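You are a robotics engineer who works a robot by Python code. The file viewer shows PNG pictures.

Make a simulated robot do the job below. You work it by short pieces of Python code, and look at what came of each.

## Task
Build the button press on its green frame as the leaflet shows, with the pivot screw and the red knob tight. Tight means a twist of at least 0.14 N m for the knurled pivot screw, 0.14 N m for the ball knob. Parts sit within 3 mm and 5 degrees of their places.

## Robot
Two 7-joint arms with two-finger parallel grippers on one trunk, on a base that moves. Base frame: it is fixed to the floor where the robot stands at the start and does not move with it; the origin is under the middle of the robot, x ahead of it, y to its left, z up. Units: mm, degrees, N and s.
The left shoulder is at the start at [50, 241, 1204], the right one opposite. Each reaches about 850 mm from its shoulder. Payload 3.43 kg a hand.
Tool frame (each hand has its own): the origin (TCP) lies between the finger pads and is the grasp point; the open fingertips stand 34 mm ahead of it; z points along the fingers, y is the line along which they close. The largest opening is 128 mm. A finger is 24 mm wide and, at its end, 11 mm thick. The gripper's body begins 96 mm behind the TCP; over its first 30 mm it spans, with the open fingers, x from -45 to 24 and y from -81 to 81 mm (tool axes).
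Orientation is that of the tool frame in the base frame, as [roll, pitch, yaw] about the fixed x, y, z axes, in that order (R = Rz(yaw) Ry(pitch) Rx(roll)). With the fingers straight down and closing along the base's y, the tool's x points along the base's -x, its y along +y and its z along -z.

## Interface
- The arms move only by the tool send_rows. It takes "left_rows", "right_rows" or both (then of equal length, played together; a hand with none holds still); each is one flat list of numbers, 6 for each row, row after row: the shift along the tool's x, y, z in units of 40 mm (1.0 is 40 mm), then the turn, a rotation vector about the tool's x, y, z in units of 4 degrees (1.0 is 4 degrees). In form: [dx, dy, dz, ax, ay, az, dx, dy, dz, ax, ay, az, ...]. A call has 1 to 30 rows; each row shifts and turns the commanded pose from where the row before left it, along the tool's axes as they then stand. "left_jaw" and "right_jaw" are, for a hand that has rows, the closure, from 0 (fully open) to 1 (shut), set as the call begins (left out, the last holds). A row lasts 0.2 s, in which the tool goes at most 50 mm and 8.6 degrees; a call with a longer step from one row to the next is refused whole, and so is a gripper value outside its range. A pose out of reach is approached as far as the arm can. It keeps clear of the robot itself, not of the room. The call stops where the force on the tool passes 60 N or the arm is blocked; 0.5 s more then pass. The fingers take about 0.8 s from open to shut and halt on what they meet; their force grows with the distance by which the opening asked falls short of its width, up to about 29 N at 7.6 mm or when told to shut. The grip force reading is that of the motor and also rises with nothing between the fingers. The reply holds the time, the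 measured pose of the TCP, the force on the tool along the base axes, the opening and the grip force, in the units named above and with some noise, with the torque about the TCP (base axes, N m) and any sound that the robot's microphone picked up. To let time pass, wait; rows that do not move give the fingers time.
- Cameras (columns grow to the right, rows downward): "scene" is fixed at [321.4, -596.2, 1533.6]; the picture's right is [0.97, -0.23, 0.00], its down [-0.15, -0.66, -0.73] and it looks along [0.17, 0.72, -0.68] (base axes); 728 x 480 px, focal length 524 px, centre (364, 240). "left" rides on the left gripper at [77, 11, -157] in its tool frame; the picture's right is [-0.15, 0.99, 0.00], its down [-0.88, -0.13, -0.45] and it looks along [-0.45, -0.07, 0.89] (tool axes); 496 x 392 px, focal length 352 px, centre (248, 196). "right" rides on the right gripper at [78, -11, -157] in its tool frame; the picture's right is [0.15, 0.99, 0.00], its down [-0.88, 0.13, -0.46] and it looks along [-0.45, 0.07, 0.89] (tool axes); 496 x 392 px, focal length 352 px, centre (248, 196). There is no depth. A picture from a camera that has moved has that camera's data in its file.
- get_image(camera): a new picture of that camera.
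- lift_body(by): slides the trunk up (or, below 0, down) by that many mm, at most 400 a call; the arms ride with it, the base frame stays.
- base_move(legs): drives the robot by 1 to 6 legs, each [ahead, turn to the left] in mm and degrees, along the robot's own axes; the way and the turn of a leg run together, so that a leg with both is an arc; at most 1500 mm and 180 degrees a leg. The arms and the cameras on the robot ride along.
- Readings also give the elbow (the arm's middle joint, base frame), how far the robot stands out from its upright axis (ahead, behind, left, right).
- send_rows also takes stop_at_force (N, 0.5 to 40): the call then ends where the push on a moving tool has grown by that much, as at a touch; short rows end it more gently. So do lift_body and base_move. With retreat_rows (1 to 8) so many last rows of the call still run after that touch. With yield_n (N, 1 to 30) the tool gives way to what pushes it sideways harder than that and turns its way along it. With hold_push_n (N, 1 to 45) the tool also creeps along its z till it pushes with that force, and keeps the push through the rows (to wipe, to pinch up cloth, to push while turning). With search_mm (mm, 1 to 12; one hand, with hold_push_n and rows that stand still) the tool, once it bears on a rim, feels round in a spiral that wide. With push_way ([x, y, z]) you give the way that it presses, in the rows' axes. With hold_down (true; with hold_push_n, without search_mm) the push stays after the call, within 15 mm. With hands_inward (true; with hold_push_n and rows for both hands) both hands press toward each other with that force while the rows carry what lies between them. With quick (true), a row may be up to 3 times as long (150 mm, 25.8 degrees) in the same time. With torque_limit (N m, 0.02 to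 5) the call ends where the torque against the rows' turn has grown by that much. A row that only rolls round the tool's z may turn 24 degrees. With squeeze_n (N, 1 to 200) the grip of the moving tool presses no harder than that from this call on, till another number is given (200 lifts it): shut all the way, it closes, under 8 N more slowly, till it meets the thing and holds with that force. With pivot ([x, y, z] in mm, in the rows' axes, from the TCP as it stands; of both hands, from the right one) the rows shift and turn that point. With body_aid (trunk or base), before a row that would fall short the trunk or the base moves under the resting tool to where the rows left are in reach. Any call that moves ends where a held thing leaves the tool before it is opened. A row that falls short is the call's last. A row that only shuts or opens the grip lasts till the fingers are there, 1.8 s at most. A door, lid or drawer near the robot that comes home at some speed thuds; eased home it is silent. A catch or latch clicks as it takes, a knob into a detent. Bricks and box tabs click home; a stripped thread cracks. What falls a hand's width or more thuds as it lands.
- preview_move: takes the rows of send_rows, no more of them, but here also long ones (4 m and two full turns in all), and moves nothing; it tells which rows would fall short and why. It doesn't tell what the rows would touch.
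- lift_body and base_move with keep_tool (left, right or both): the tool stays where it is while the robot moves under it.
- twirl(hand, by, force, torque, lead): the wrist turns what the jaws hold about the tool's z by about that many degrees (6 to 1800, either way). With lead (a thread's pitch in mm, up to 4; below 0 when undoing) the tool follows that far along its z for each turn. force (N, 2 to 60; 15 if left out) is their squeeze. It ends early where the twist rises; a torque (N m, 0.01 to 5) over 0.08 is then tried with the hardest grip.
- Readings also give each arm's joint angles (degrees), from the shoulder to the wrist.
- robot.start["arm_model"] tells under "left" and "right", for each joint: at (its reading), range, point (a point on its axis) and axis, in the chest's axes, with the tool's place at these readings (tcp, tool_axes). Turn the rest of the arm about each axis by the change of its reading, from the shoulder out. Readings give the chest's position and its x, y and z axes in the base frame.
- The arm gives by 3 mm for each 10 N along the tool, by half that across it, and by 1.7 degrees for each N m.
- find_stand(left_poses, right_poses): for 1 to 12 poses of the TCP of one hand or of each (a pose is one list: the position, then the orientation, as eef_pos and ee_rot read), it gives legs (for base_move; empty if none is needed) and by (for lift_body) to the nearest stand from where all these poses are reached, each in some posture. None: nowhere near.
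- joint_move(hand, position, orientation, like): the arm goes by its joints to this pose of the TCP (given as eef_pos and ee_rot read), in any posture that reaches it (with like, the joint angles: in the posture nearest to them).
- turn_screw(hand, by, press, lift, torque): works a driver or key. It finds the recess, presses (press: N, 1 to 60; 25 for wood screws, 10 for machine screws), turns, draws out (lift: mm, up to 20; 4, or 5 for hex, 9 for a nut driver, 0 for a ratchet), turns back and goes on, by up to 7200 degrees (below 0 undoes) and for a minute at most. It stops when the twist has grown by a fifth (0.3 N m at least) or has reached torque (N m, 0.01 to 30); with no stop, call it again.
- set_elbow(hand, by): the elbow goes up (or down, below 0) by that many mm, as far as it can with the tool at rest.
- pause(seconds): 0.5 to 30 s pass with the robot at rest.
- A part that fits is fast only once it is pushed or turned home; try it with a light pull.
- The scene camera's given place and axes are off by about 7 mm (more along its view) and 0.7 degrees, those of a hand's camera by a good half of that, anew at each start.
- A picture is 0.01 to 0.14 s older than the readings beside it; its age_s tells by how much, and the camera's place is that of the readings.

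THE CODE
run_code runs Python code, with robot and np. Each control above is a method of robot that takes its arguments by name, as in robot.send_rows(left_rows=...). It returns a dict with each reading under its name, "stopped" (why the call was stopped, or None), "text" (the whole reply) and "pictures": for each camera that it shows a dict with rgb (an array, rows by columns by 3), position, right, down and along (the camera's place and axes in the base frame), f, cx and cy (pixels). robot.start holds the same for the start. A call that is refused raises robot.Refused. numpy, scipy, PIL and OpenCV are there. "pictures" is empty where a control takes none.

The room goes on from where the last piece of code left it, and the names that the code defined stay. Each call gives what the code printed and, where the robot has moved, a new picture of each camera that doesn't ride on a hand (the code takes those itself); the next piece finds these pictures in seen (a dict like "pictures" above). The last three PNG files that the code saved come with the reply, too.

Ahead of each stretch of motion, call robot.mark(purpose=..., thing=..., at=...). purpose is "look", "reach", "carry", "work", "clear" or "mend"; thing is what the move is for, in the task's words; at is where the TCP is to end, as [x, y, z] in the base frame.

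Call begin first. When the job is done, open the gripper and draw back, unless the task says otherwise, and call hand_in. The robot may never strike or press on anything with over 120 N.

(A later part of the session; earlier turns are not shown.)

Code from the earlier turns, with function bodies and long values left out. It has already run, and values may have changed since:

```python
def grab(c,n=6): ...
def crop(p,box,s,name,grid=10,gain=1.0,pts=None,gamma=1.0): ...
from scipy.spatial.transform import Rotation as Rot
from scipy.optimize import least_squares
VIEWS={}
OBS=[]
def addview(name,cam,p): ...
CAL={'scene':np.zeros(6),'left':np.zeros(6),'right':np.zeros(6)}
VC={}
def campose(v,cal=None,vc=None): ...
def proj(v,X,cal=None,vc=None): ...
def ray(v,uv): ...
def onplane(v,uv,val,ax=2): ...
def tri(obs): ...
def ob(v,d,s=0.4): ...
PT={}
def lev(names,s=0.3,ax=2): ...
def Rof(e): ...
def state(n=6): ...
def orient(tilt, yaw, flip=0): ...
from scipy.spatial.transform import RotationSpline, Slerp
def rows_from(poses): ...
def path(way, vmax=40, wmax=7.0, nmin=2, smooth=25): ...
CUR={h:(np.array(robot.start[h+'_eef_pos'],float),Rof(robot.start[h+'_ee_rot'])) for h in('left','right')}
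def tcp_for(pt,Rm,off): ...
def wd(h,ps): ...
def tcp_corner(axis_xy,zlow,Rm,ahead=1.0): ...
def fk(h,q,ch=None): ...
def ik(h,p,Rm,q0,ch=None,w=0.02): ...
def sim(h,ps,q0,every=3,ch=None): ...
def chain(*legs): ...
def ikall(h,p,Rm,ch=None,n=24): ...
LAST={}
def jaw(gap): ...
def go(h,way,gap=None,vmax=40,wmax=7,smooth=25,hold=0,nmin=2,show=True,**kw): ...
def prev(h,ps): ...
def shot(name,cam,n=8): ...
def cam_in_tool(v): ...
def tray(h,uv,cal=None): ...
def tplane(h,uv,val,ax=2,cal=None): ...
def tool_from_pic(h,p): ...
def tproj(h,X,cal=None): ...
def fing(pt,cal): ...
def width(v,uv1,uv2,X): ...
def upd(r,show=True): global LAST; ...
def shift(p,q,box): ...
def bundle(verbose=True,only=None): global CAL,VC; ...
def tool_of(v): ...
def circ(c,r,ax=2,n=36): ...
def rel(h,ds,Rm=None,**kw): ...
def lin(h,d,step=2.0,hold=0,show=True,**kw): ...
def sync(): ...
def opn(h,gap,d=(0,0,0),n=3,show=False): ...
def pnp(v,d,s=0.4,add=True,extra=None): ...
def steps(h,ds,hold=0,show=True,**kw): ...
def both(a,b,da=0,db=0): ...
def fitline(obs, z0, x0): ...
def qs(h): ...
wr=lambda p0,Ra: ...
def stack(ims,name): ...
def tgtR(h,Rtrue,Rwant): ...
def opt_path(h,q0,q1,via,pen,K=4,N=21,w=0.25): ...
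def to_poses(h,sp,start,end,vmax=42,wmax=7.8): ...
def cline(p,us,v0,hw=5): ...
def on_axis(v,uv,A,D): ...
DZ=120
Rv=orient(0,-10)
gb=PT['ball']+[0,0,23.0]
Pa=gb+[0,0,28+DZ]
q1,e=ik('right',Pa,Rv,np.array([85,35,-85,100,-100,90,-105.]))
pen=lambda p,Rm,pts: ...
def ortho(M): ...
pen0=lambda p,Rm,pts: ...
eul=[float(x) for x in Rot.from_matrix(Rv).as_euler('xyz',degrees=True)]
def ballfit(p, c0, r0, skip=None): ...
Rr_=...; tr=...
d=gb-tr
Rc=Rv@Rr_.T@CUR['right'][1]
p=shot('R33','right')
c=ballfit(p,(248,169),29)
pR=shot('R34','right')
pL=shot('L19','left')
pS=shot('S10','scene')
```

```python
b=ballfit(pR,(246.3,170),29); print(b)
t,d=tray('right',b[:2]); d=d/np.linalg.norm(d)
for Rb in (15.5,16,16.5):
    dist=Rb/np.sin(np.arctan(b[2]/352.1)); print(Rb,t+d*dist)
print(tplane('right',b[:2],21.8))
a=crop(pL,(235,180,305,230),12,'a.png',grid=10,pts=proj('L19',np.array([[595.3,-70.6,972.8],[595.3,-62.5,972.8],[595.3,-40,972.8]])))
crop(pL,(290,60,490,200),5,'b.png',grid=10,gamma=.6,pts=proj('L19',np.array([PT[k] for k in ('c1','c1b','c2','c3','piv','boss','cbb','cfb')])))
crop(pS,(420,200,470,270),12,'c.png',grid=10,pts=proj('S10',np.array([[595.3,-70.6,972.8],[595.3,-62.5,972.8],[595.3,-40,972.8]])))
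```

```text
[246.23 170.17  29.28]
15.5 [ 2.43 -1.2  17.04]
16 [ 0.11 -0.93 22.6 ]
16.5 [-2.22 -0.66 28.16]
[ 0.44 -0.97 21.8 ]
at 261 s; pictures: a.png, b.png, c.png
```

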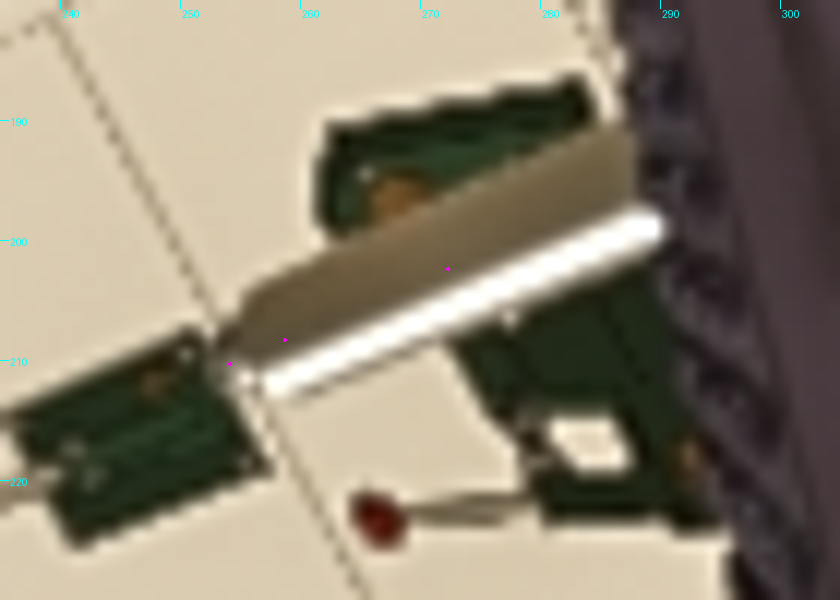

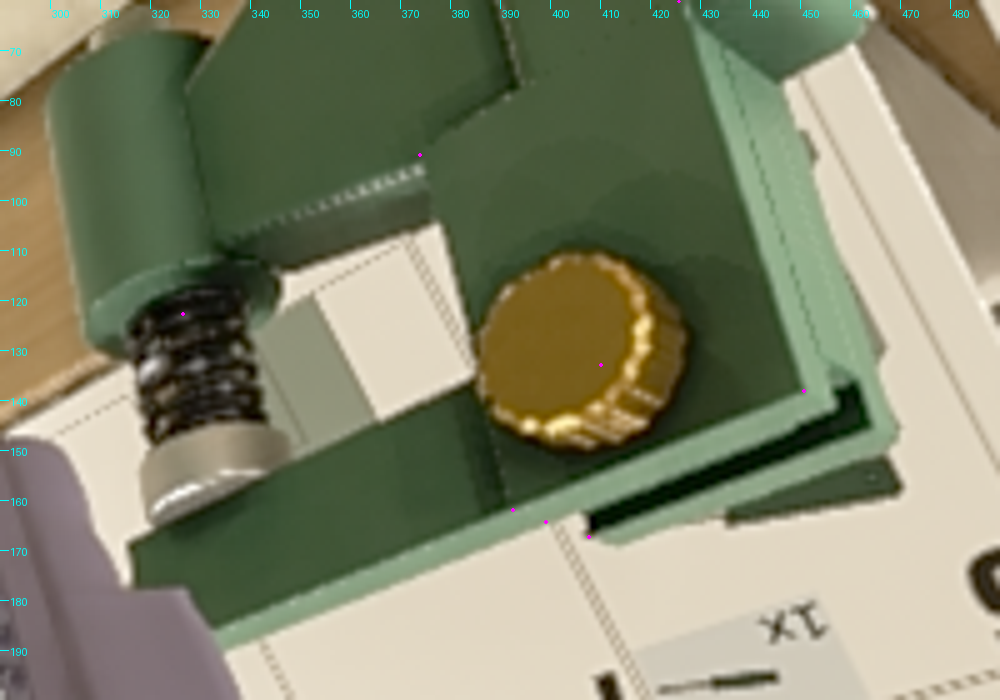

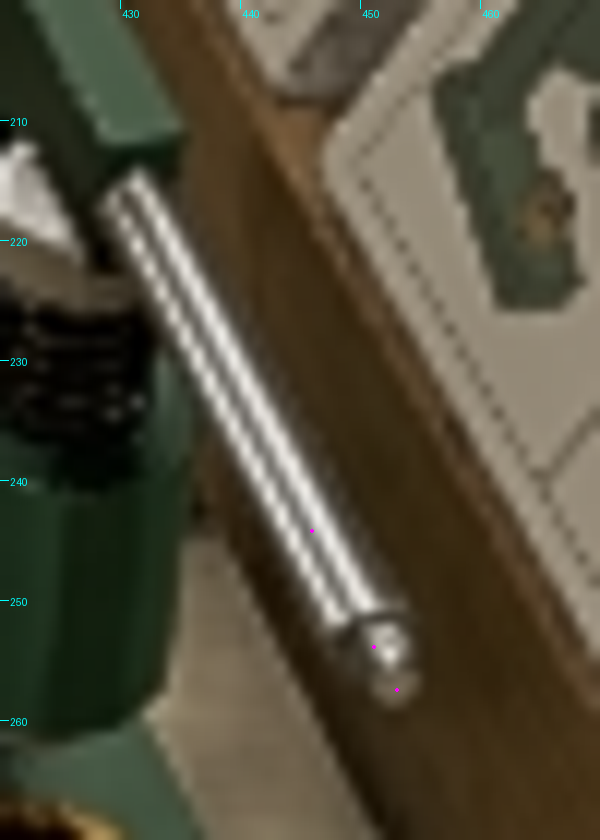

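```python
robot.mark(purpose='reach',thing='red knob',at=[448.6,-149.2,815.8])
r=upd(robot.send_rows(right_rows=[0,-0.9/40,0,0,0,0]+[0.]*6*5,right_jaw=1.0),True)
pR=shot('R35','right'); pL=shot('L20','left')
b=ballfit(pR,(248,170),29); print(b, tplane('right',b[:2],21.8))
crop(pR,(170,110,330,240),6,'a.png',grid=10,gamma=.7)
crop(pL,(60,30,160,130),8,'b.png',grid=10,gamma=.7)
```

```text
t 262.9 stopped None chest [0.4, 0.6, 1084.5] [1.1, -1.8, -0.1]
left [ 449.1    92.89 1028.89] [449.7, 93.0, 1028.9] [180.0, 44.9, 134.7] F [0.03, 0.08, 0.03] T [-0.01, -0.01, -0.01] gap 39.6 0.0 q [ 129.   55. -109.  128.   93.  -47.   32.]
right [ 448.47 -149.9   814.67] [448.6, -149.0, 814.9] [-179.9, -0.1, 170.0] F [-0.03, 0.14, 0.33] T [-0.03, -0.01, 0.03] gap 29.3 28.7 q [  81.   37.  -85.  103.  -97.   91. -105.]
["right joints allow a turn about the tool's z of: [280.0, -60.0]"]
[248.07 171.27  29.33] [-0.06  0.11 21.8 ]
at 263 s; pictures: scene, a.png, b.png
```

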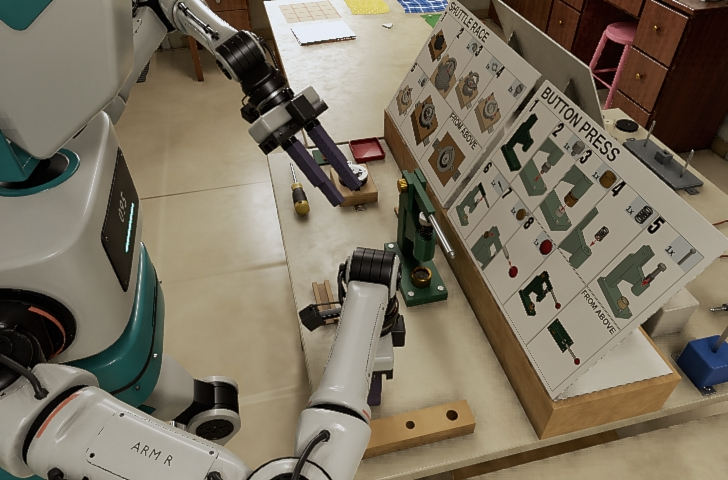

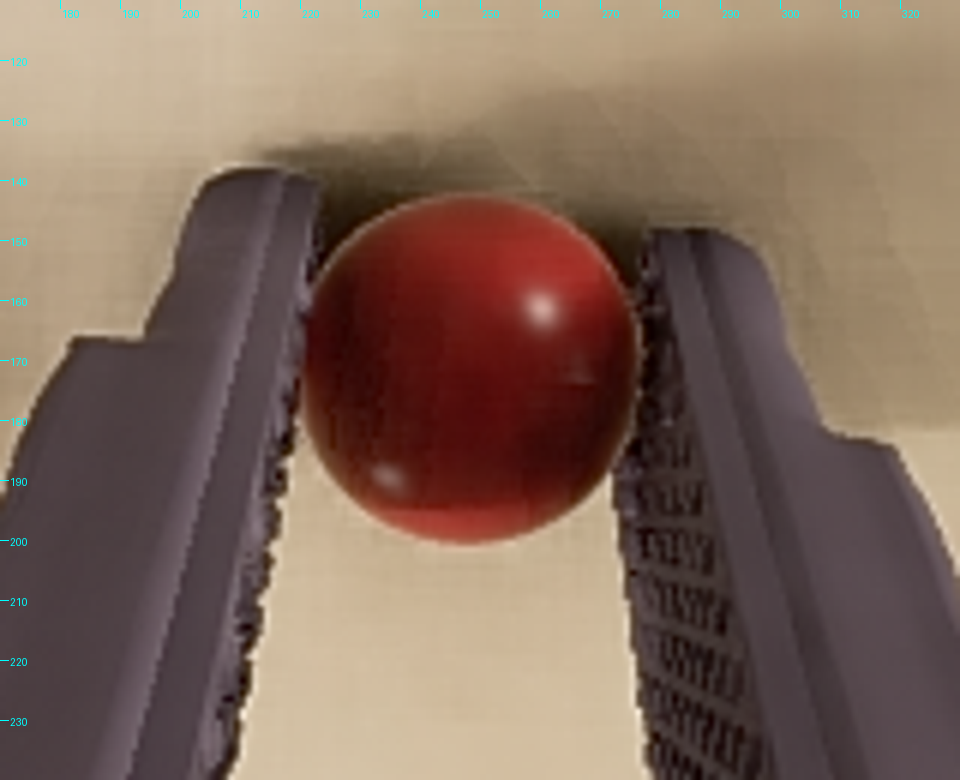

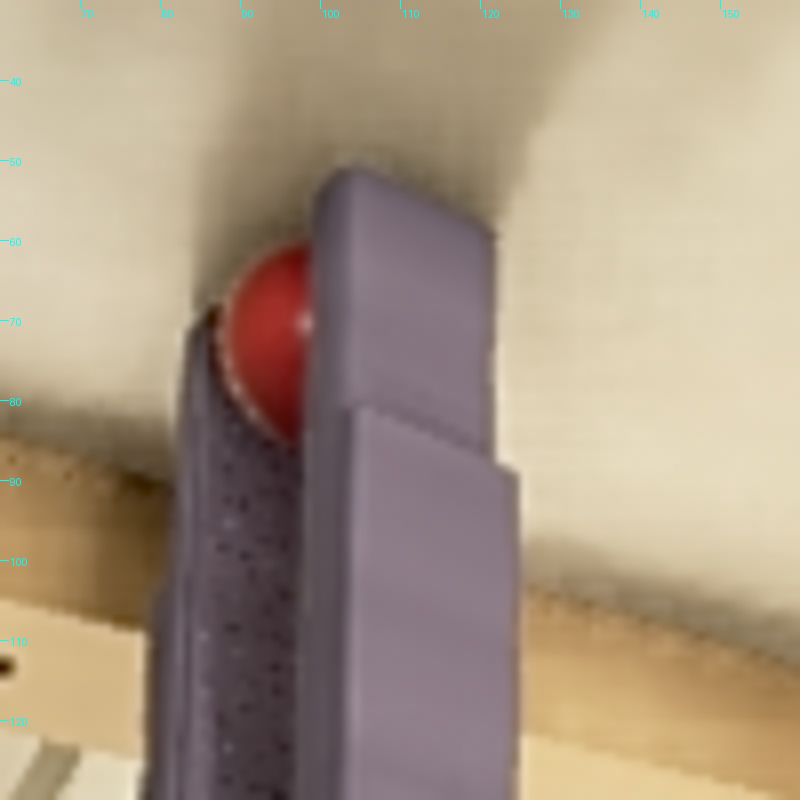

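```python
CH=np.array(LAST['chest position'])
Rk=orient(90,90,180); Pk=np.array([595.3,-121,972.5])
p0,R0_=CUR['right']
sl=Slerp([0,1],Rot.from_matrix([R0_,Rk]))
wayK=[(p0+[0,0,55],R0_),(np.array([555,-155,950.]),sl(0.7).as_matrix()),(Pk,Rk)]
ps=path([CUR['right']]+wayK,40,7,2,25)
print(len(ps)); prev('right',ps)
sim('right',ps,qs('right'),2,CH)
for p,Rm in ps[::2]:
    cam=p+Rm@np.array([78,-11,-157]); print(np.round(p),'cam',np.round(cam),'ball',np.round(p+Rm@[0,0,22]), 'body',np.round(p+Rm@[0,81,-96]),np.round(p+Rm@[0,-81,-96]))
print(Rk)
```

```text
21
every row is in reach
0 [ 448. -150.  815.] [  81.   38.  -85.  103.  -97.   91. -105.] elb [ 305. -414. 1046.] 0.0
2 [ 449. -150.  858.] [  85.   38.  -82.  103.  -92.   96. -105.] elb [ 307. -414. 1066.] 0.0
4 [ 465. -151.  882.] [  85.   38.  -78.   94.  -83.   96. -107.] elb [ 306. -417. 1066.] 0.0
6 [ 483. -152.  896.] [  83.   38.  -74.   84.  -75.   96. -108.] elb [ 305. -416. 1060.] 0.0
8 [ 501. -152.  909.] [  82.   37.  -71.   73.  -67.   97. -109.] elb [ 307. -412. 1053.] 0.0
10 [ 519. -153.  923.] [  80.   36.  -68.   63.  -60.   98. -108.] elb [ 310. -406. 1044.] 0.0
12 [ 537. -154.  937.] [  78.   34.  -65.   53.  -53.   98. -106.] elb [ 313. -399. 1035.] 0.0
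14 [ 555. -154.  950.] [  75.   33.  -62.   47.  -47.   98. -103.] elb [ 314. -393. 1025.] 0.0
16 [ 571. -141.  959.] [ 71.  32. -58.  45. -40.  93. -97.] elb [ 311. -391. 1007.] 0.0
18 [ 587. -128.  968.] [ 66.  32. -55.  48. -34.  85. -91.] elb [ 303. -393.  986.] 0.0
20 [ 595. -121.  972.] [ 63.  33. -53.  51. -31.  80. -88.] elb [ 297. -394.  974.] 0.0
[ 448. -150.  815.] cam [ 370. -147.  972.] ball [ 448. -150.  793.] body [463. -70. 911.] [ 435. -230.  911.]
[ 449. -150.  858.] cam [ 372. -148. 1016.] ball [ 449. -150.  836.] body [465. -71. 955.] [ 436. -230.  954.]
[ 465. -151.  882.] cam [ 405. -162. 1047.] ball [ 462. -148.  860.] body [499. -87. 985.] [ 452. -241.  968.]
[ 483. -152.  896.] cam [ 441. -182. 1064.] ball [ 478. -145.  875.] body [ 537. -110. 1001.] [ 467. -253.  968.]
[ 501. -152.  909.] cam [ 476. -204. 1075.] ball [ 495. -142.  891.] body [ 573. -135. 1011.] [ 481. -261.  968.]
[ 519. -153.  923.] cam [ 507. -228. 1082.] ball [ 513. -139.  907.] body [ 604. -161. 1015.] [ 491. -267.  968.]
[ 537. -154.  937.] cam [ 533. -251. 1083.] ball [ 531. -137.  924.] body [ 630. -186. 1014.] [ 499. -270.  968.]
[ 555. -154.  950.] cam [ 555. -271. 1080.] ball [ 550. -134.  941.] body [ 651. -209. 1009.] [ 506. -267.  970.]
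[ 571. -141.  959.] cam [ 571. -278. 1070.] ball [ 568. -120.  954.] body [ 665. -216.  996.] [ 509. -250.  969.]
[ 587. -128.  968.] cam [ 581. -279. 1057.] ball [ 586. -106.  966.] body [ 674. -218.  981.] [ 513. -229.  971.]
[ 595. -121.  972.] cam [ 584. -278. 1050.] ball [595. -99. 972.] body [ 676. -217.  972.] [ 514. -217.  972.]
[[-0.  1.  0.]
 [ 0. -0.  1.]
 [ 1.  0. -0.]]
at 263 s; pictures: scene
```

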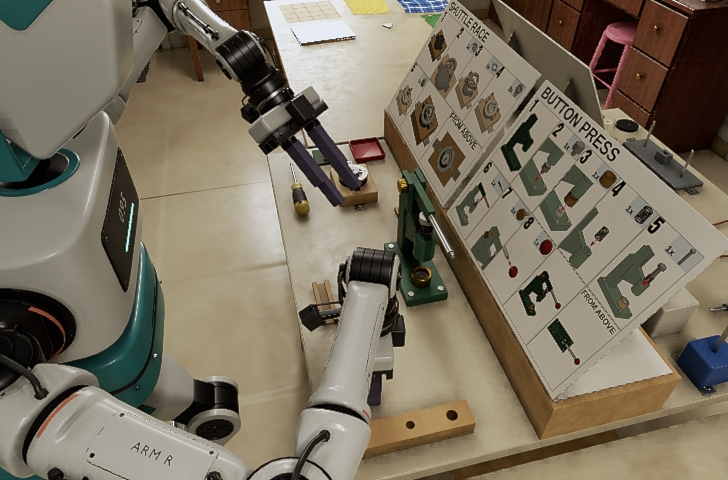

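```python
robot.mark(purpose='carry',thing='red knob',at=[595.3,-106,972.5])
r=go('right',wayK,vmax=40,smooth=25)
pR=shot('R36','right'); pL=shot('L21','left'); pS=shot('S11','scene')
crop(pR,(0,0,496,392),2,'a.png',grid=50,gamma=.8)
crop(pL,(190,170,300,260),9,'b.png',grid=10,gamma=.7)
```

```text
t 267.4 stopped None chest [0.4, 0.6, 1084.5] [1.1, -1.8, -0.1]
left [ 449.11   92.89 1028.85] [449.7, 93.0, 1028.8] [-180.0, 45.2, 134.7] F [-0.4, -1.9, 0.0] T [-0.01, -0.02, -0.02] gap 39.6 0.0 q [ 129.   55. -109.  128.   93.  -47.   32.]
right [ 594.49 -120.76  974.49] [593.6, -120.4, 974.7] [104.2, -89.3, 166.0] F [0.8, 0.7, 0.0] T [0.0, 0.06, 0.02] gap 29.3 28.9 q [ 63.  32. -52.  51. -32.  80. -88.]
["right joints allow a turn about the tool's z of: [280.0, -90.0]"]
err [-0.81  0.24  1.99] [-0.03 -0.76  0.09]
at 267 s; pictures: scene, a.png, b.png
```

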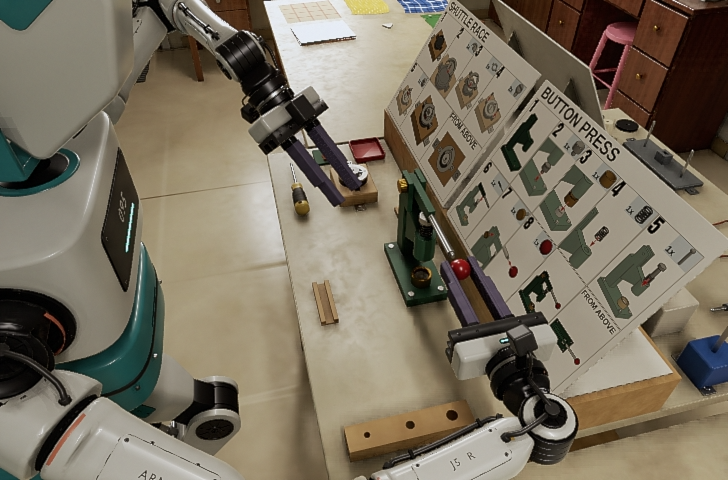

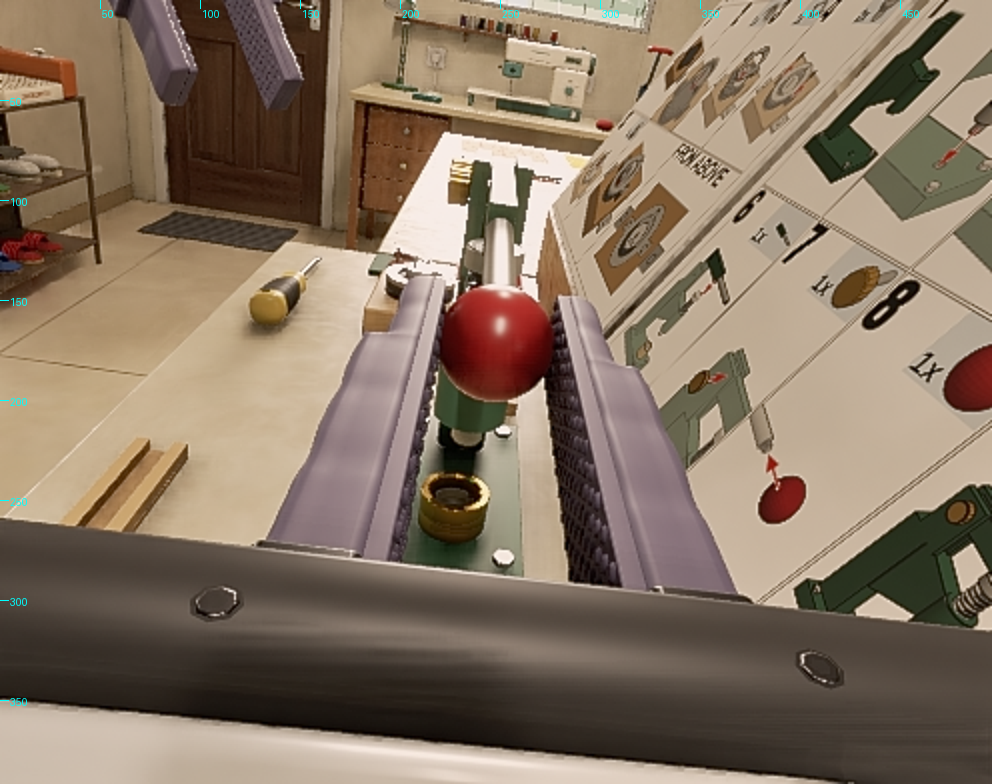

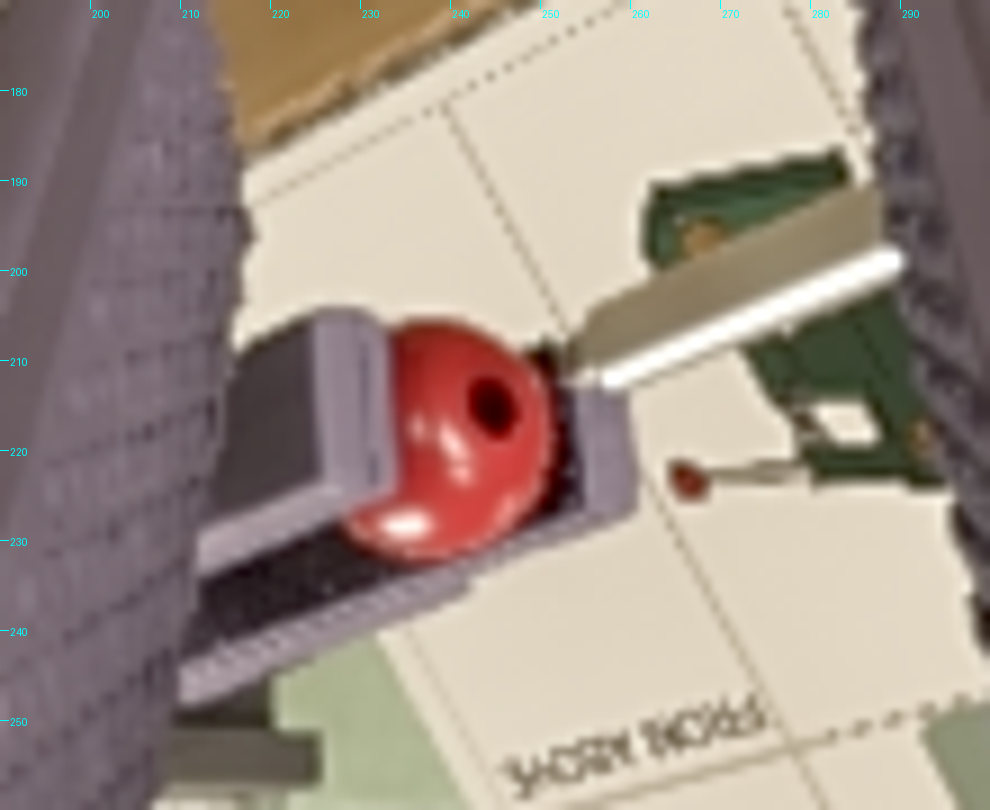

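```python
pR=shot('R36','right',16); pL=shot('L21','left',16)
crop(pR,(215,70,290,160),11,'a.png',grid=5,gamma=.7,pts=proj('R36',np.array([PT[k] for k in ('c1','c1b','c2','c3','piv')]+[[595.3,-62.5,972.8],[595.3,0,972.8]])))
crop(pL,(222,198,274,238),19,'b.png',grid=5,gamma=.9)
crop(pL,(245,0,470,175),4,'c.png',grid=10,gamma=.6,pts=proj('L21',np.array([PT[k] for k in ('c1','c1b','c2','c3','piv','boss','cbb','cfb','nf','nfb','ff','bnf','bff')])))
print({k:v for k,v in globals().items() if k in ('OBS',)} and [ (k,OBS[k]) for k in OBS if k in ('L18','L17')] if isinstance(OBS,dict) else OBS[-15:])
```

```text
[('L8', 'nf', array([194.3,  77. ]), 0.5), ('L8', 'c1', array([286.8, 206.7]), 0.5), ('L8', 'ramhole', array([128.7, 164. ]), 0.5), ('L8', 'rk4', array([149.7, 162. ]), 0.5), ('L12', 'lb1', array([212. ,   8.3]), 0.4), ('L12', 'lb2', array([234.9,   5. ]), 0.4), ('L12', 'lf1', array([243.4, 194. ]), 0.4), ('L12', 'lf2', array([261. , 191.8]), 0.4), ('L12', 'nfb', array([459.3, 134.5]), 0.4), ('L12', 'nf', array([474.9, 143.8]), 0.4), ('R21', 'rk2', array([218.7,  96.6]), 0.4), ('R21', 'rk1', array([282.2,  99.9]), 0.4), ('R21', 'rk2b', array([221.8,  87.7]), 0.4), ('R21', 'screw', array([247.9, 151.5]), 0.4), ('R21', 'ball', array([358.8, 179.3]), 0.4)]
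at 267 s; pictures: a.png, b.png, c.png
```

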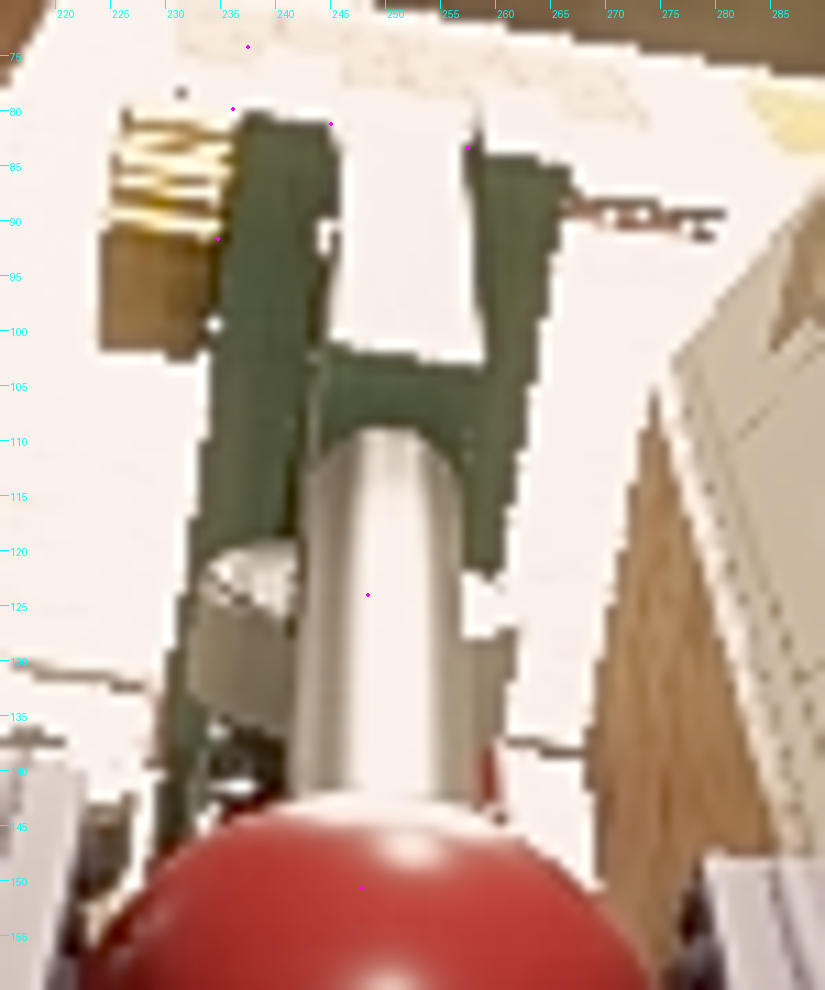

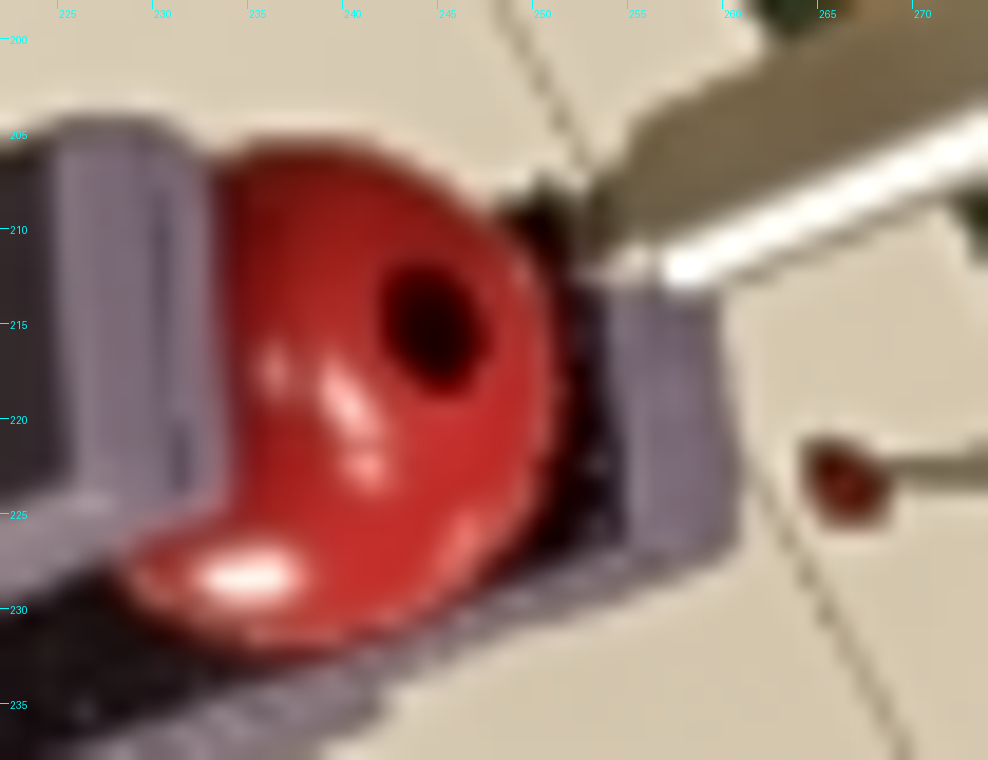

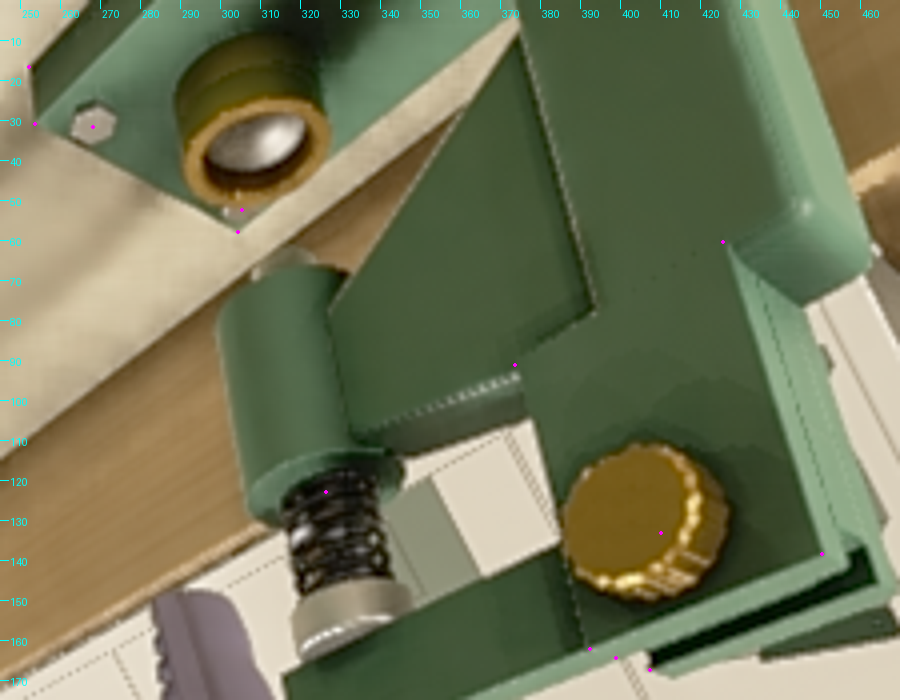

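```python
from scipy.ndimage import map_coordinates
def edge(img,p0,p1,sign=0,n=None):
    p0=np.array(p0,float);p1=np.array(p1,float);L=np.linalg.norm(p1-p0);s=np.arange(0,L,.1)/L
    x=p0[0]+s*(p1[0]-p0[0]);y=p0[1]+s*(p1[1]-p0[1])
    g=map_coordinates(img,[y-.5,x-.5],order=3);d=np.gradient(np.convolve(g,np.ones(5)/5,'same'))[4:-4]
    i=np.argmax(np.abs(d) if sign==0 else sign*d)+4
    return np.array([x[i],y[i]])
gL=pL['f32'].mean(2);gR=pR['f32'].mean(2)
pnp('L21',dict(nf=(253.8,30.6),nfb=(252.2,16.6),bnf=(268.2,30.9),ff=(304.3,57.6),c1b=(450.8,138.6),c3=(407.4,167.1),c1=(391.0,162.0)),add=False)
# left view: rod silhouette
for X0 in (258,262,266,270,274,278,282):
    yc=210.2-(X0-254)*0.425
    a=edge(gL,(X0-3.3,yc-7.7),(X0-0.8,yc-2)); b_=edge(gL,(X0+1.3,yc+3.2),(X0+3.3,yc+7.7),-1)
    m=(a+b_)/2
    print(X0,a,b_,m,np.linalg.norm(a-b_),onplane('L21',m,595.3,0))
bl=ballfit(pL,(237.7,218.6),13.4,skip=lambda a:130<a<255 or 0<=a<0); print('ballL',bl)
f=pL['f32'][...,0];yy,xx=np.mgrid[209:222,239:250];w=np.clip((110-f[209:222,239:250])/70,0,1)*(np.hypot(xx+.5-244.7,yy+.5-215.2)<4.3)
hc=np.array([(w*(xx+.5)).sum()/w.sum(),(w*(yy+.5)).sum()/w.sum()]);print('hole',hc,w.sum())
# right view
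for Y in (114,118,124,130,136,140):
    a=edge(gR,(238.5,Y),(244,Y));b_=edge(gR,(255.5,Y),(260,Y));m=(a+b_)/2
    print(Y,a,b_,m,tplane('right',m,0,0),tplane('right',m,-2,0))
br=ballfit(pR,(248,171),29.3,skip=lambda a:235<a<305);print(br,tplane('right',br[:2],21.8))
```

```text
L21 [ 0.33  0.05  0.16 -0.05 -0.01 -0.06] {'nf': [-0.1, -0.0], 'nfb': [-0.1, -0.3], 'bnf': [0.0, 0.5], 'ff': [0.0, 0.1], 'c1b': [-0.5, -0.3], 'c3': [-0.1, 0.2], 'c1': [1.2, 0.0]}
258 [256.11 204.01] [259.71 212.61] [257.91 208.31] 9.331104382734475 [595.3  -63.38 972.8 ]
262 [259.99 202.03] [263.67 210.82] [261.83 206.43] 9.531084838537025 [595.3  -56.62 972.59]
266 [263.86 200.06] [267.62 209.03] [265.74 204.54] 9.731066171510804 [595.3  -50.03 972.39]
270 [266.86 196.07] [271.79 207.7 ] [269.32 201.88] 12.630728513856866 [595.3  -43.97 971.2 ]
274 [271.7  196.29] [275.87 206.18] [273.79 201.23] 10.730890175890462 [595.3  -37.1  972.59]
278 [275.74 194.68] [279.95 204.66] [277.85 199.67] 10.83086266338912 [595.3  -30.83 972.79]
282 [279.7  192.89] [283.87 202.78] [281.79 197.83] 10.730890175890462 [595.3  -24.83 972.66]
ballL [240.12 219.62  14.57]
hole [244.72 215.13] 19.377678
114 [242.4 114. ] [256.6 114. ] [249.5 114. ] [  0.     0.72 148.67] [ -2.     1.   156.84]
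118 [242.3 118. ] [257. 118.] [249.65 118.  ] [  0.     0.87 135.24] [ -2.     1.15 143.05]
124 [241.4 124. ] [257. 124.] [249.2 124. ] [  0.     0.53 116.68] [ -2.     0.8  123.99]
130 [242.2 130. ] [258. 130.] [250.1 130. ] [  0.     1.24 100.6 ] [ -2.     1.53 107.48]
136 [241.9 136. ] [257.9 136. ] [249.9 136. ] [ 0.    1.09 85.73] [-2.    1.38 92.21]
140 [241.2 140. ] [258.7 140. ] [249.95 140.  ] [ 0.    1.13 76.69] [-2.    1.42 82.93]
[248.17 169.76  31.26] [ 0.83  0.04 21.8 ]
at 267 s; pictures: none, as the robot has not moved
```

```python
crop(pR,(195,195,275,295),9,'a.png',grid=5,gamma=.6,pts=proj('R36',np.array([PT[k] for k in ('ff','bff','nf','bnf','hole')]+[[624.23,150.8,804.4],[634.9,165.3,800.1]])))
crop(pR,(215,70,290,160),11,'b.png',grid=5,gamma=1.3)
crop(pS,(425,225,490,300),12,'c.png',grid=5,gamma=.8)
```

```text
at 267 s; pictures: a.png, b.png, c.png
```

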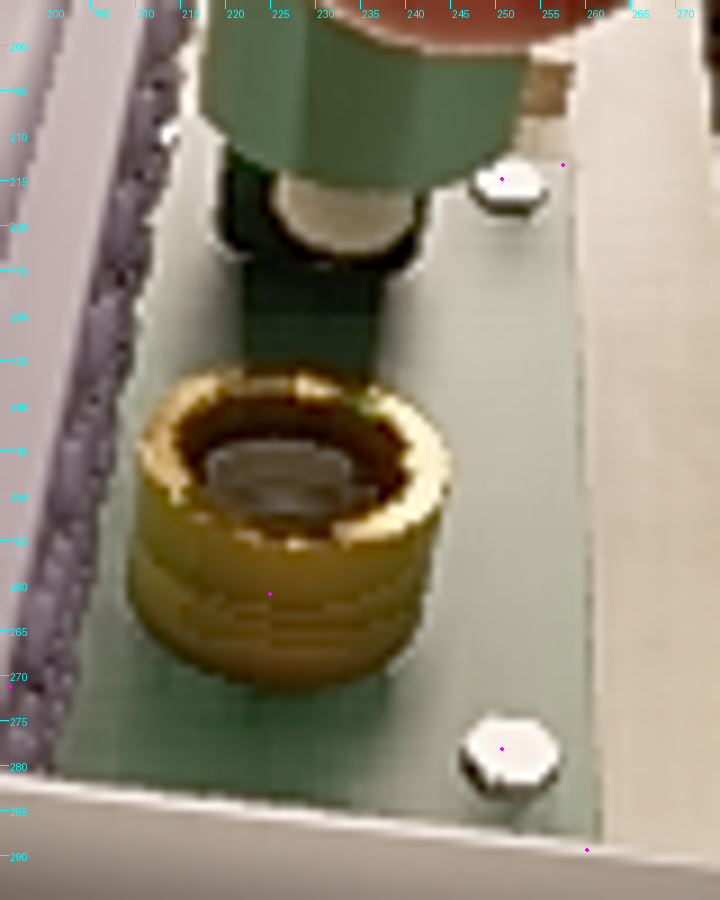

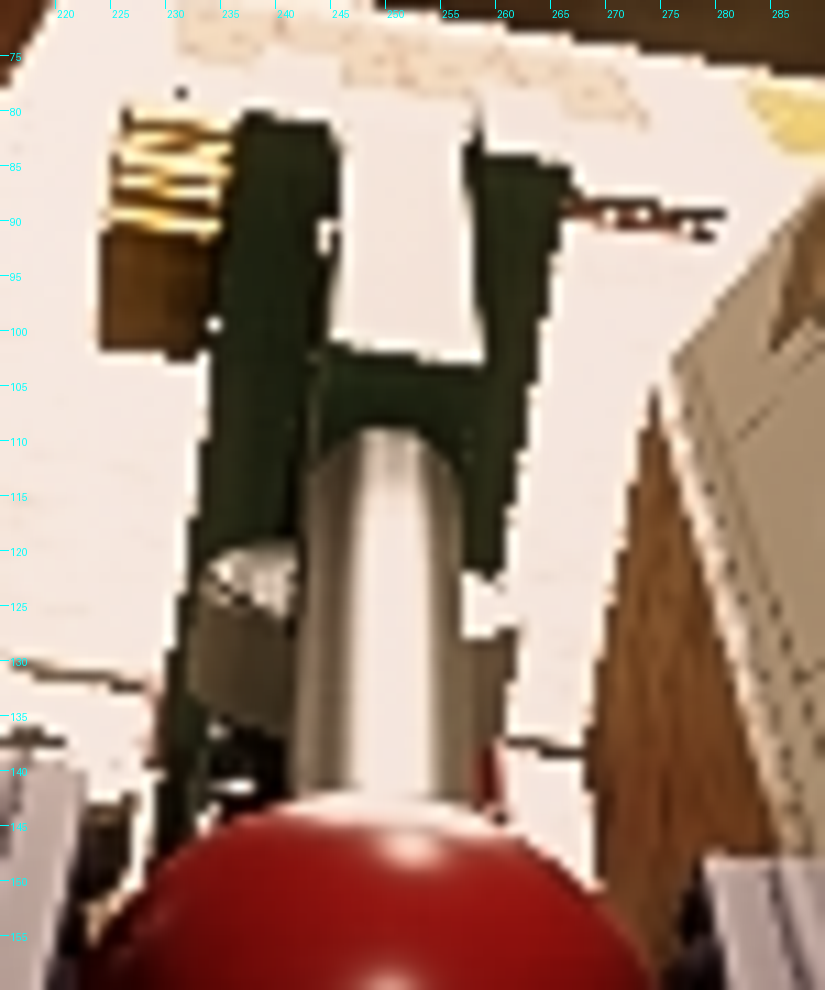

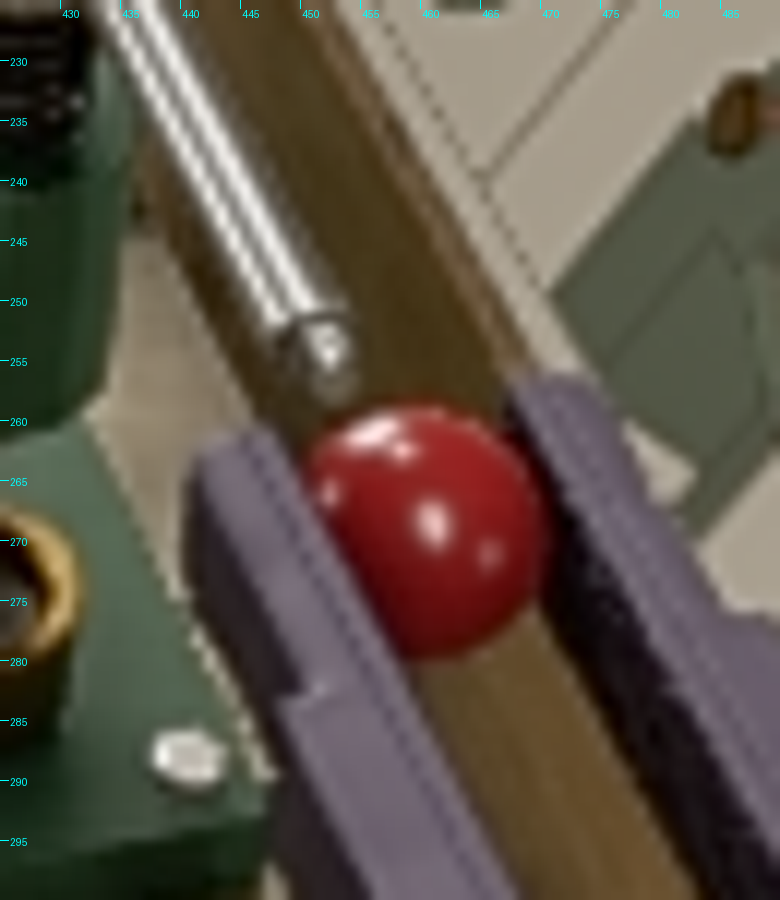

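```python
for x in (593.8,594.2,594.6):
    print(x,'hole',onplane('L21',hc,x,0),'ball',onplane('L21',(237.65,218.65),x,0))
tp,tR=pnp('R36',dict(c1=(236.7,79.9),c2=(245.2,81.2),c3=(258.0,83.5),bff=(251.7,278.2)),add=False)
print(tp,np.degrees(Rot.from_matrix(tR@Rk.T).as_rotvec()),'ball',tp+tR@[0,0,21.8])
print(CUR['right'][0],np.degrees(Rot.from_matrix(CUR['right'][1]@Rk.T).as_rotvec()))
# red-channel based ball fit in right view
f=pR['f32'];red=(f[...,0]-f[...,1])/(f[...,0]+f[...,1]+20)
E=np.array([edge(red,(248+25*np.cos(a),171.2+25*np.sin(a)),(248+33*np.cos(a),171.2+33*np.sin(a)),-1) for a in np.radians(np.r_[10:171:6,205:235:6,305:340:6])])
s=least_squares(lambda x:np.hypot(E[:,0]-x[0],E[:,1]-x[1])-x[2],[248,171,29],loss='cauchy',f_scale=.3);print(s.x,tplane('right',s.x[:2],21.8))
f=pL['f32'];red=(f[...,0]-f[...,1])/(f[...,0]+f[...,1]+20)
E=np.array([edge(red,(237.7+10.5*np.cos(a),218.6+10.5*np.sin(a)),(237.7+17*np.cos(a),218.6+17*np.sin(a)),-1) for a in np.radians(np.r_[-105:-45:5,0:130:6])])
s=least_squares(lambda x:np.hypot(E[:,0]-x[0],E[:,1]-x[1])-x[2],[237.7,218.6,13.5],loss='cauchy',f_scale=.3);print(s.x,onplane('L21',s.x[:2],594.2,0))
print(proj('S11',np.array([[594.2,-99,974.5],[595.3,-99,972.7],[595.3,-70.6,972.7]])))
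```

```text
593.8 hole [593.8  -85.67 974.72] ball [593.8  -99.35 975.3 ]
594.2 hole [594.2  -86.15 974.56] ball [594.2  -99.85 975.13]
594.6 hole [594.6  -86.62 974.39] ball [ 594.6  -100.35  974.96]
R36 [-0.46 -0.01  0.08 -0.   -0.02  0.05] {'c1': [-0.0, 0.0], 'c2': [0.3, 0.1], 'c3': [-0.0, -0.1], 'bff': [-0.3, -0.0]}
[ 594.88 -121.05  974.16] [-0.03 -0.7   0.08] ball [594.85 -99.25 974.15]
[ 594.49 -120.76  974.49] [-0.03 -0.76  0.09]
[248.08 171.43  28.58] [-0.15  0.13 21.8 ]
[237.38 219.76  13.79] [ 594.2  -100.57  976.31]
[[459.41 269.8 ]
 [459.97 270.53]
 [453.05 257.56]]
at 267 s; pictures: none, as the robot has not moved
```

```python
r=rel('right',[(1.0,12,-1.8)],Rm=Rk,vmax=5,smooth=2)
pR=shot('R37','right',16); pL=shot('L22','left',16)
def rodoff(p,rows=(112,116,120,124,128,132,136)):
    g=p['f32'].mean(2);o=[]
    for Y in rows:
        a=edge(g,(236,Y),(243,Y));b_=edge(g,(254.5,Y),(260,Y));m=(a+b_)/2
        o.append(tplane('right',m,0,0));print(Y,a[0],b_[0],o[-1])
    return o
rodoff(pR)
crop(pR,(215,70,290,160),10,'a.png',grid=5,gamma=1.0,pts=tproj('right',[[0,0,z] for z in (60,80,100,120,140)]))
crop(pL,(226,194,278,234),19,'b.png',grid=5,gamma=.9,pts=proj('L22',np.array([[595.3,y,972.7] for y in (-88,-74,-70.6,-62.5,-50,-40)])))
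```

```text
t 268.5 stopped None chest [0.4, 0.6, 1084.5] [1.1, -1.8, -0.1]
left [ 449.1    92.89 1028.89] [449.7, 93.0, 1028.9] [-179.9, 45.0, 134.7] F [0.5, -0.9, -0.2] T [0.0, 0.0, 0.0] gap 39.6 0.0 q [ 129.   55. -109.  128.   93.  -47.   32.]
right [ 595.95 -107.69  973.25] [595.5, -107.6, 972.9] [-77.7, -89.8, -12.0] F [-0.5, 0.3, -0.1] T [-0.01, 0.0, 0.01] gap 29.3 29.4 q [ 63.  31. -52.  52. -32.  78. -87.]
["right joints allow a turn about the tool's z of: [280.0, -90.0]"]
err [0.46 1.07 0.56] [0.08 0.16 0.03]
112 241.0 259.5 [  0.     1.38 156.24]
116 241.2 254.9 [  0.    -0.51 141.08]
120 241.0 255.3 [  0.    -0.36 128.21]
124 239.9 259.5 [  0.     0.92 116.88]
128 240.0 255.1 [  0.    -0.71 104.92]
132 240.1 256.0 [ 0.   -0.27 94.77]
136 239.9 259.5 [ 0.    0.95 85.67]
at 269 s; pictures: scene, a.png, b.png
```

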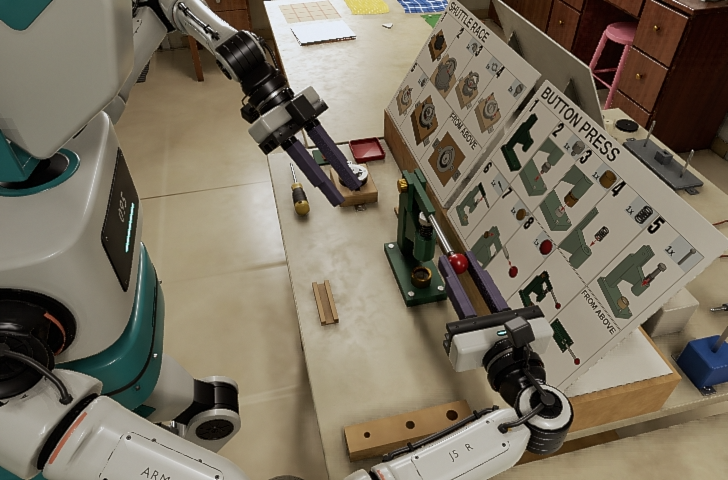

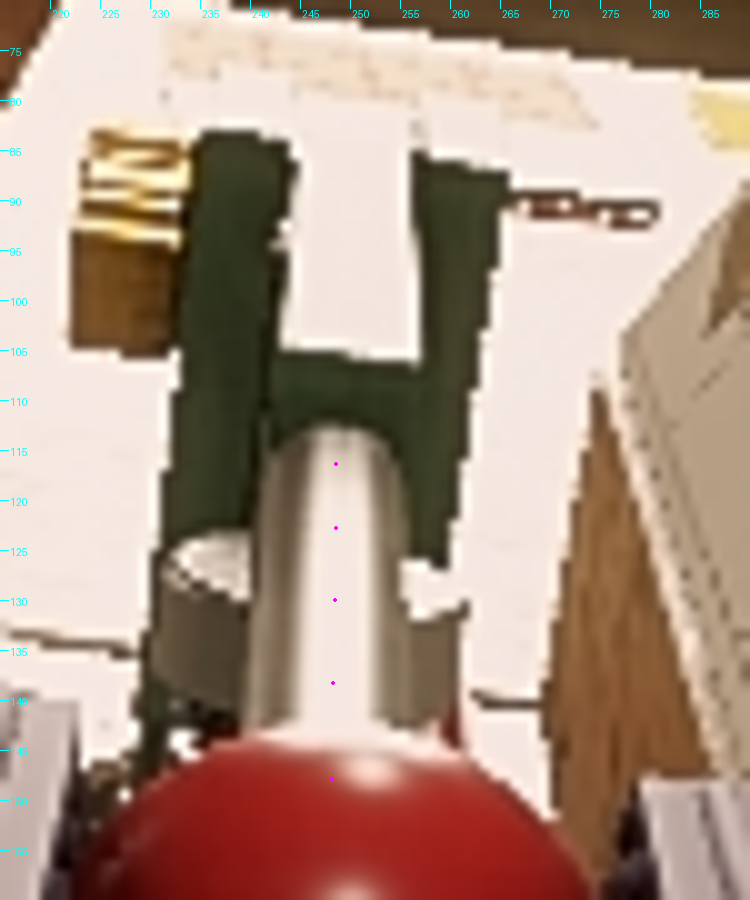

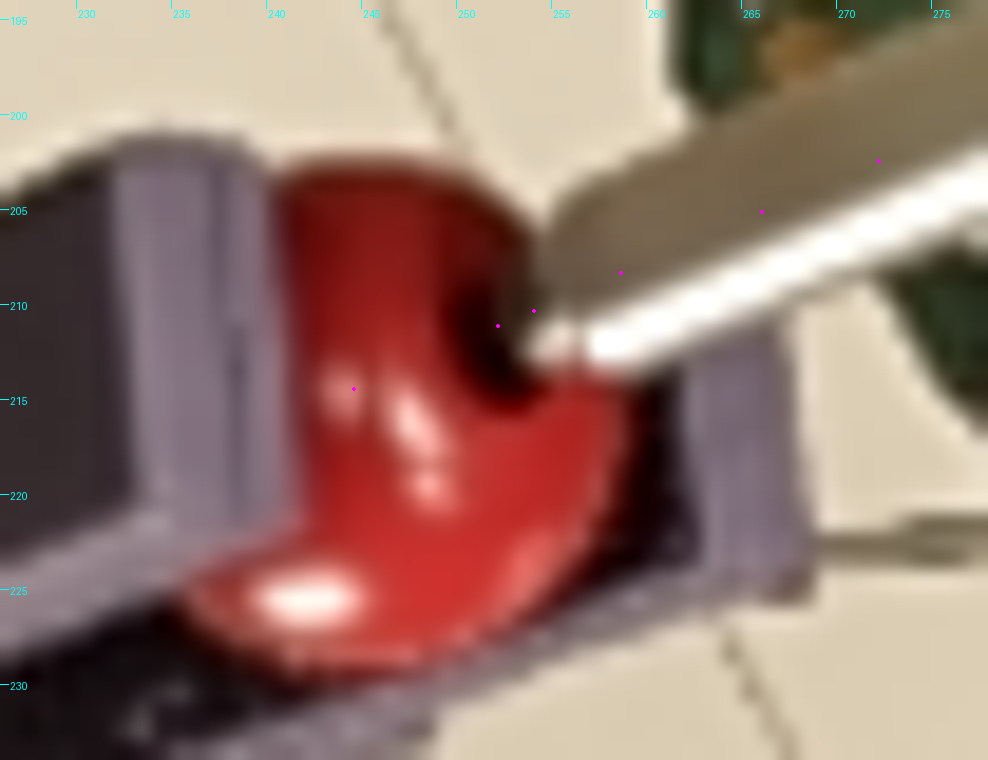

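```python
import cv2
A=VIEWS['L21']['p']['f32'].mean(2);B=VIEWS['L22']['p']['f32'].mean(2)
def track(A,B,box,d0):
    x0,y0,x1,y1=box;yy,xx=np.mgrid[y0:y1,x0:x1]
    def f(d): 
        b=map_coordinates(B,[yy+d[1],xx+d[0]],order=3);a=A[y0:y1,x0:x1];return ((b-b.mean())-(a-a.mean())).ravel()
    return least_squares(f,d0,diff_step=1e-3,x_scale=1).x
d=track(A,B,(228,214,243,231),np.array([7.4,-2.8]));print(d)
print('static',track(A,B,(262,186,284,200),np.array([.1,.1])))
VC['L22']=VC['L21']
for x in (595.3,595.75): print(onplane('L22',hc+d+[.15,-.07],x,0))
print(onplane('L22',(265.74,204.54),595.3,0))
```

```text
[ 7.43 -2.84]
static [0.01 0.  ]
[595.3  -73.62 974.45]
[595.75 -74.14 974.26]
[595.3  -50.09 972.36]
at 269 s; pictures: none, as the robot has not moved
```

```python
A=VIEWS['R36']['p']['f32'].mean(2);B=VIEWS['R37']['p']['f32'].mean(2)
feat={'c1':((230,76,246,92),(236.7,79.9)),'c3':((255,80,270,96),(258.0,83.5)),'bff':((244,271,260,283),(251.7,278.2))}
for k,(box,uv) in feat.items():
    d0=proj('R37',PT[k])-proj('R36',PT[k],CAL,{'R36':np.zeros(6)})
    try: print(k,d0,track(A,B,box,d0+.01))
    except Exception as e: print(e)
# far background gives the turn of the camera
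for box in ((180,15,300,60),(90,20,160,100),(5,30,45,110)):
    print(box,track(A,B,box,np.array([.1,.1])))
for box,X in (((212,236,246,268),np.array([595.3,40,822.])),((245,210,257,220),np.array([624.2,150.8,804.4])),((222,82,235,103),np.array([574,115,972.8])),((242,100,259,114),np.array([595.3,28,980.]))):
    d0=proj('R37',X)-proj('R36',X,CAL,{'R36':np.zeros(6)});print(X,d0,track(A,B,box,d0+.01))
crop(pR,(195,195,275,295),9,'a.png',grid=5,gamma=.6,pts=proj('R37',np.array([PT[k] for k in ('ff','bff','nf','bnf','hole')]+[[624.23,150.8,804.4],[634.9,165.3,800.1]])))
```

```text
c1 [-1.93  1.89] [-1.63  2.77]
c3 [-1.15  1.63] [-1.21  2.14]
bff [1.63 8.3 ] [1.56 8.2 ]
(180, 15, 300, 60) [-0.    1.55]
(90, 20, 160, 100) [0.39 4.68]
(5, 30, 45, 110) [0.87 5.57]
[595.3  40.  822. ] [0.45 7.41] [0.72 7.51]
[624.2 150.8 804.4] [1.09 4.75] [1.32 5.28]
[574.  115.  972.8] [-1.86  2.35] [-1.76  2.97]
[595.3  28.  980. ] [-1.47  2.98] [-1.75  3.33]
at 269 s; pictures: a.png
```

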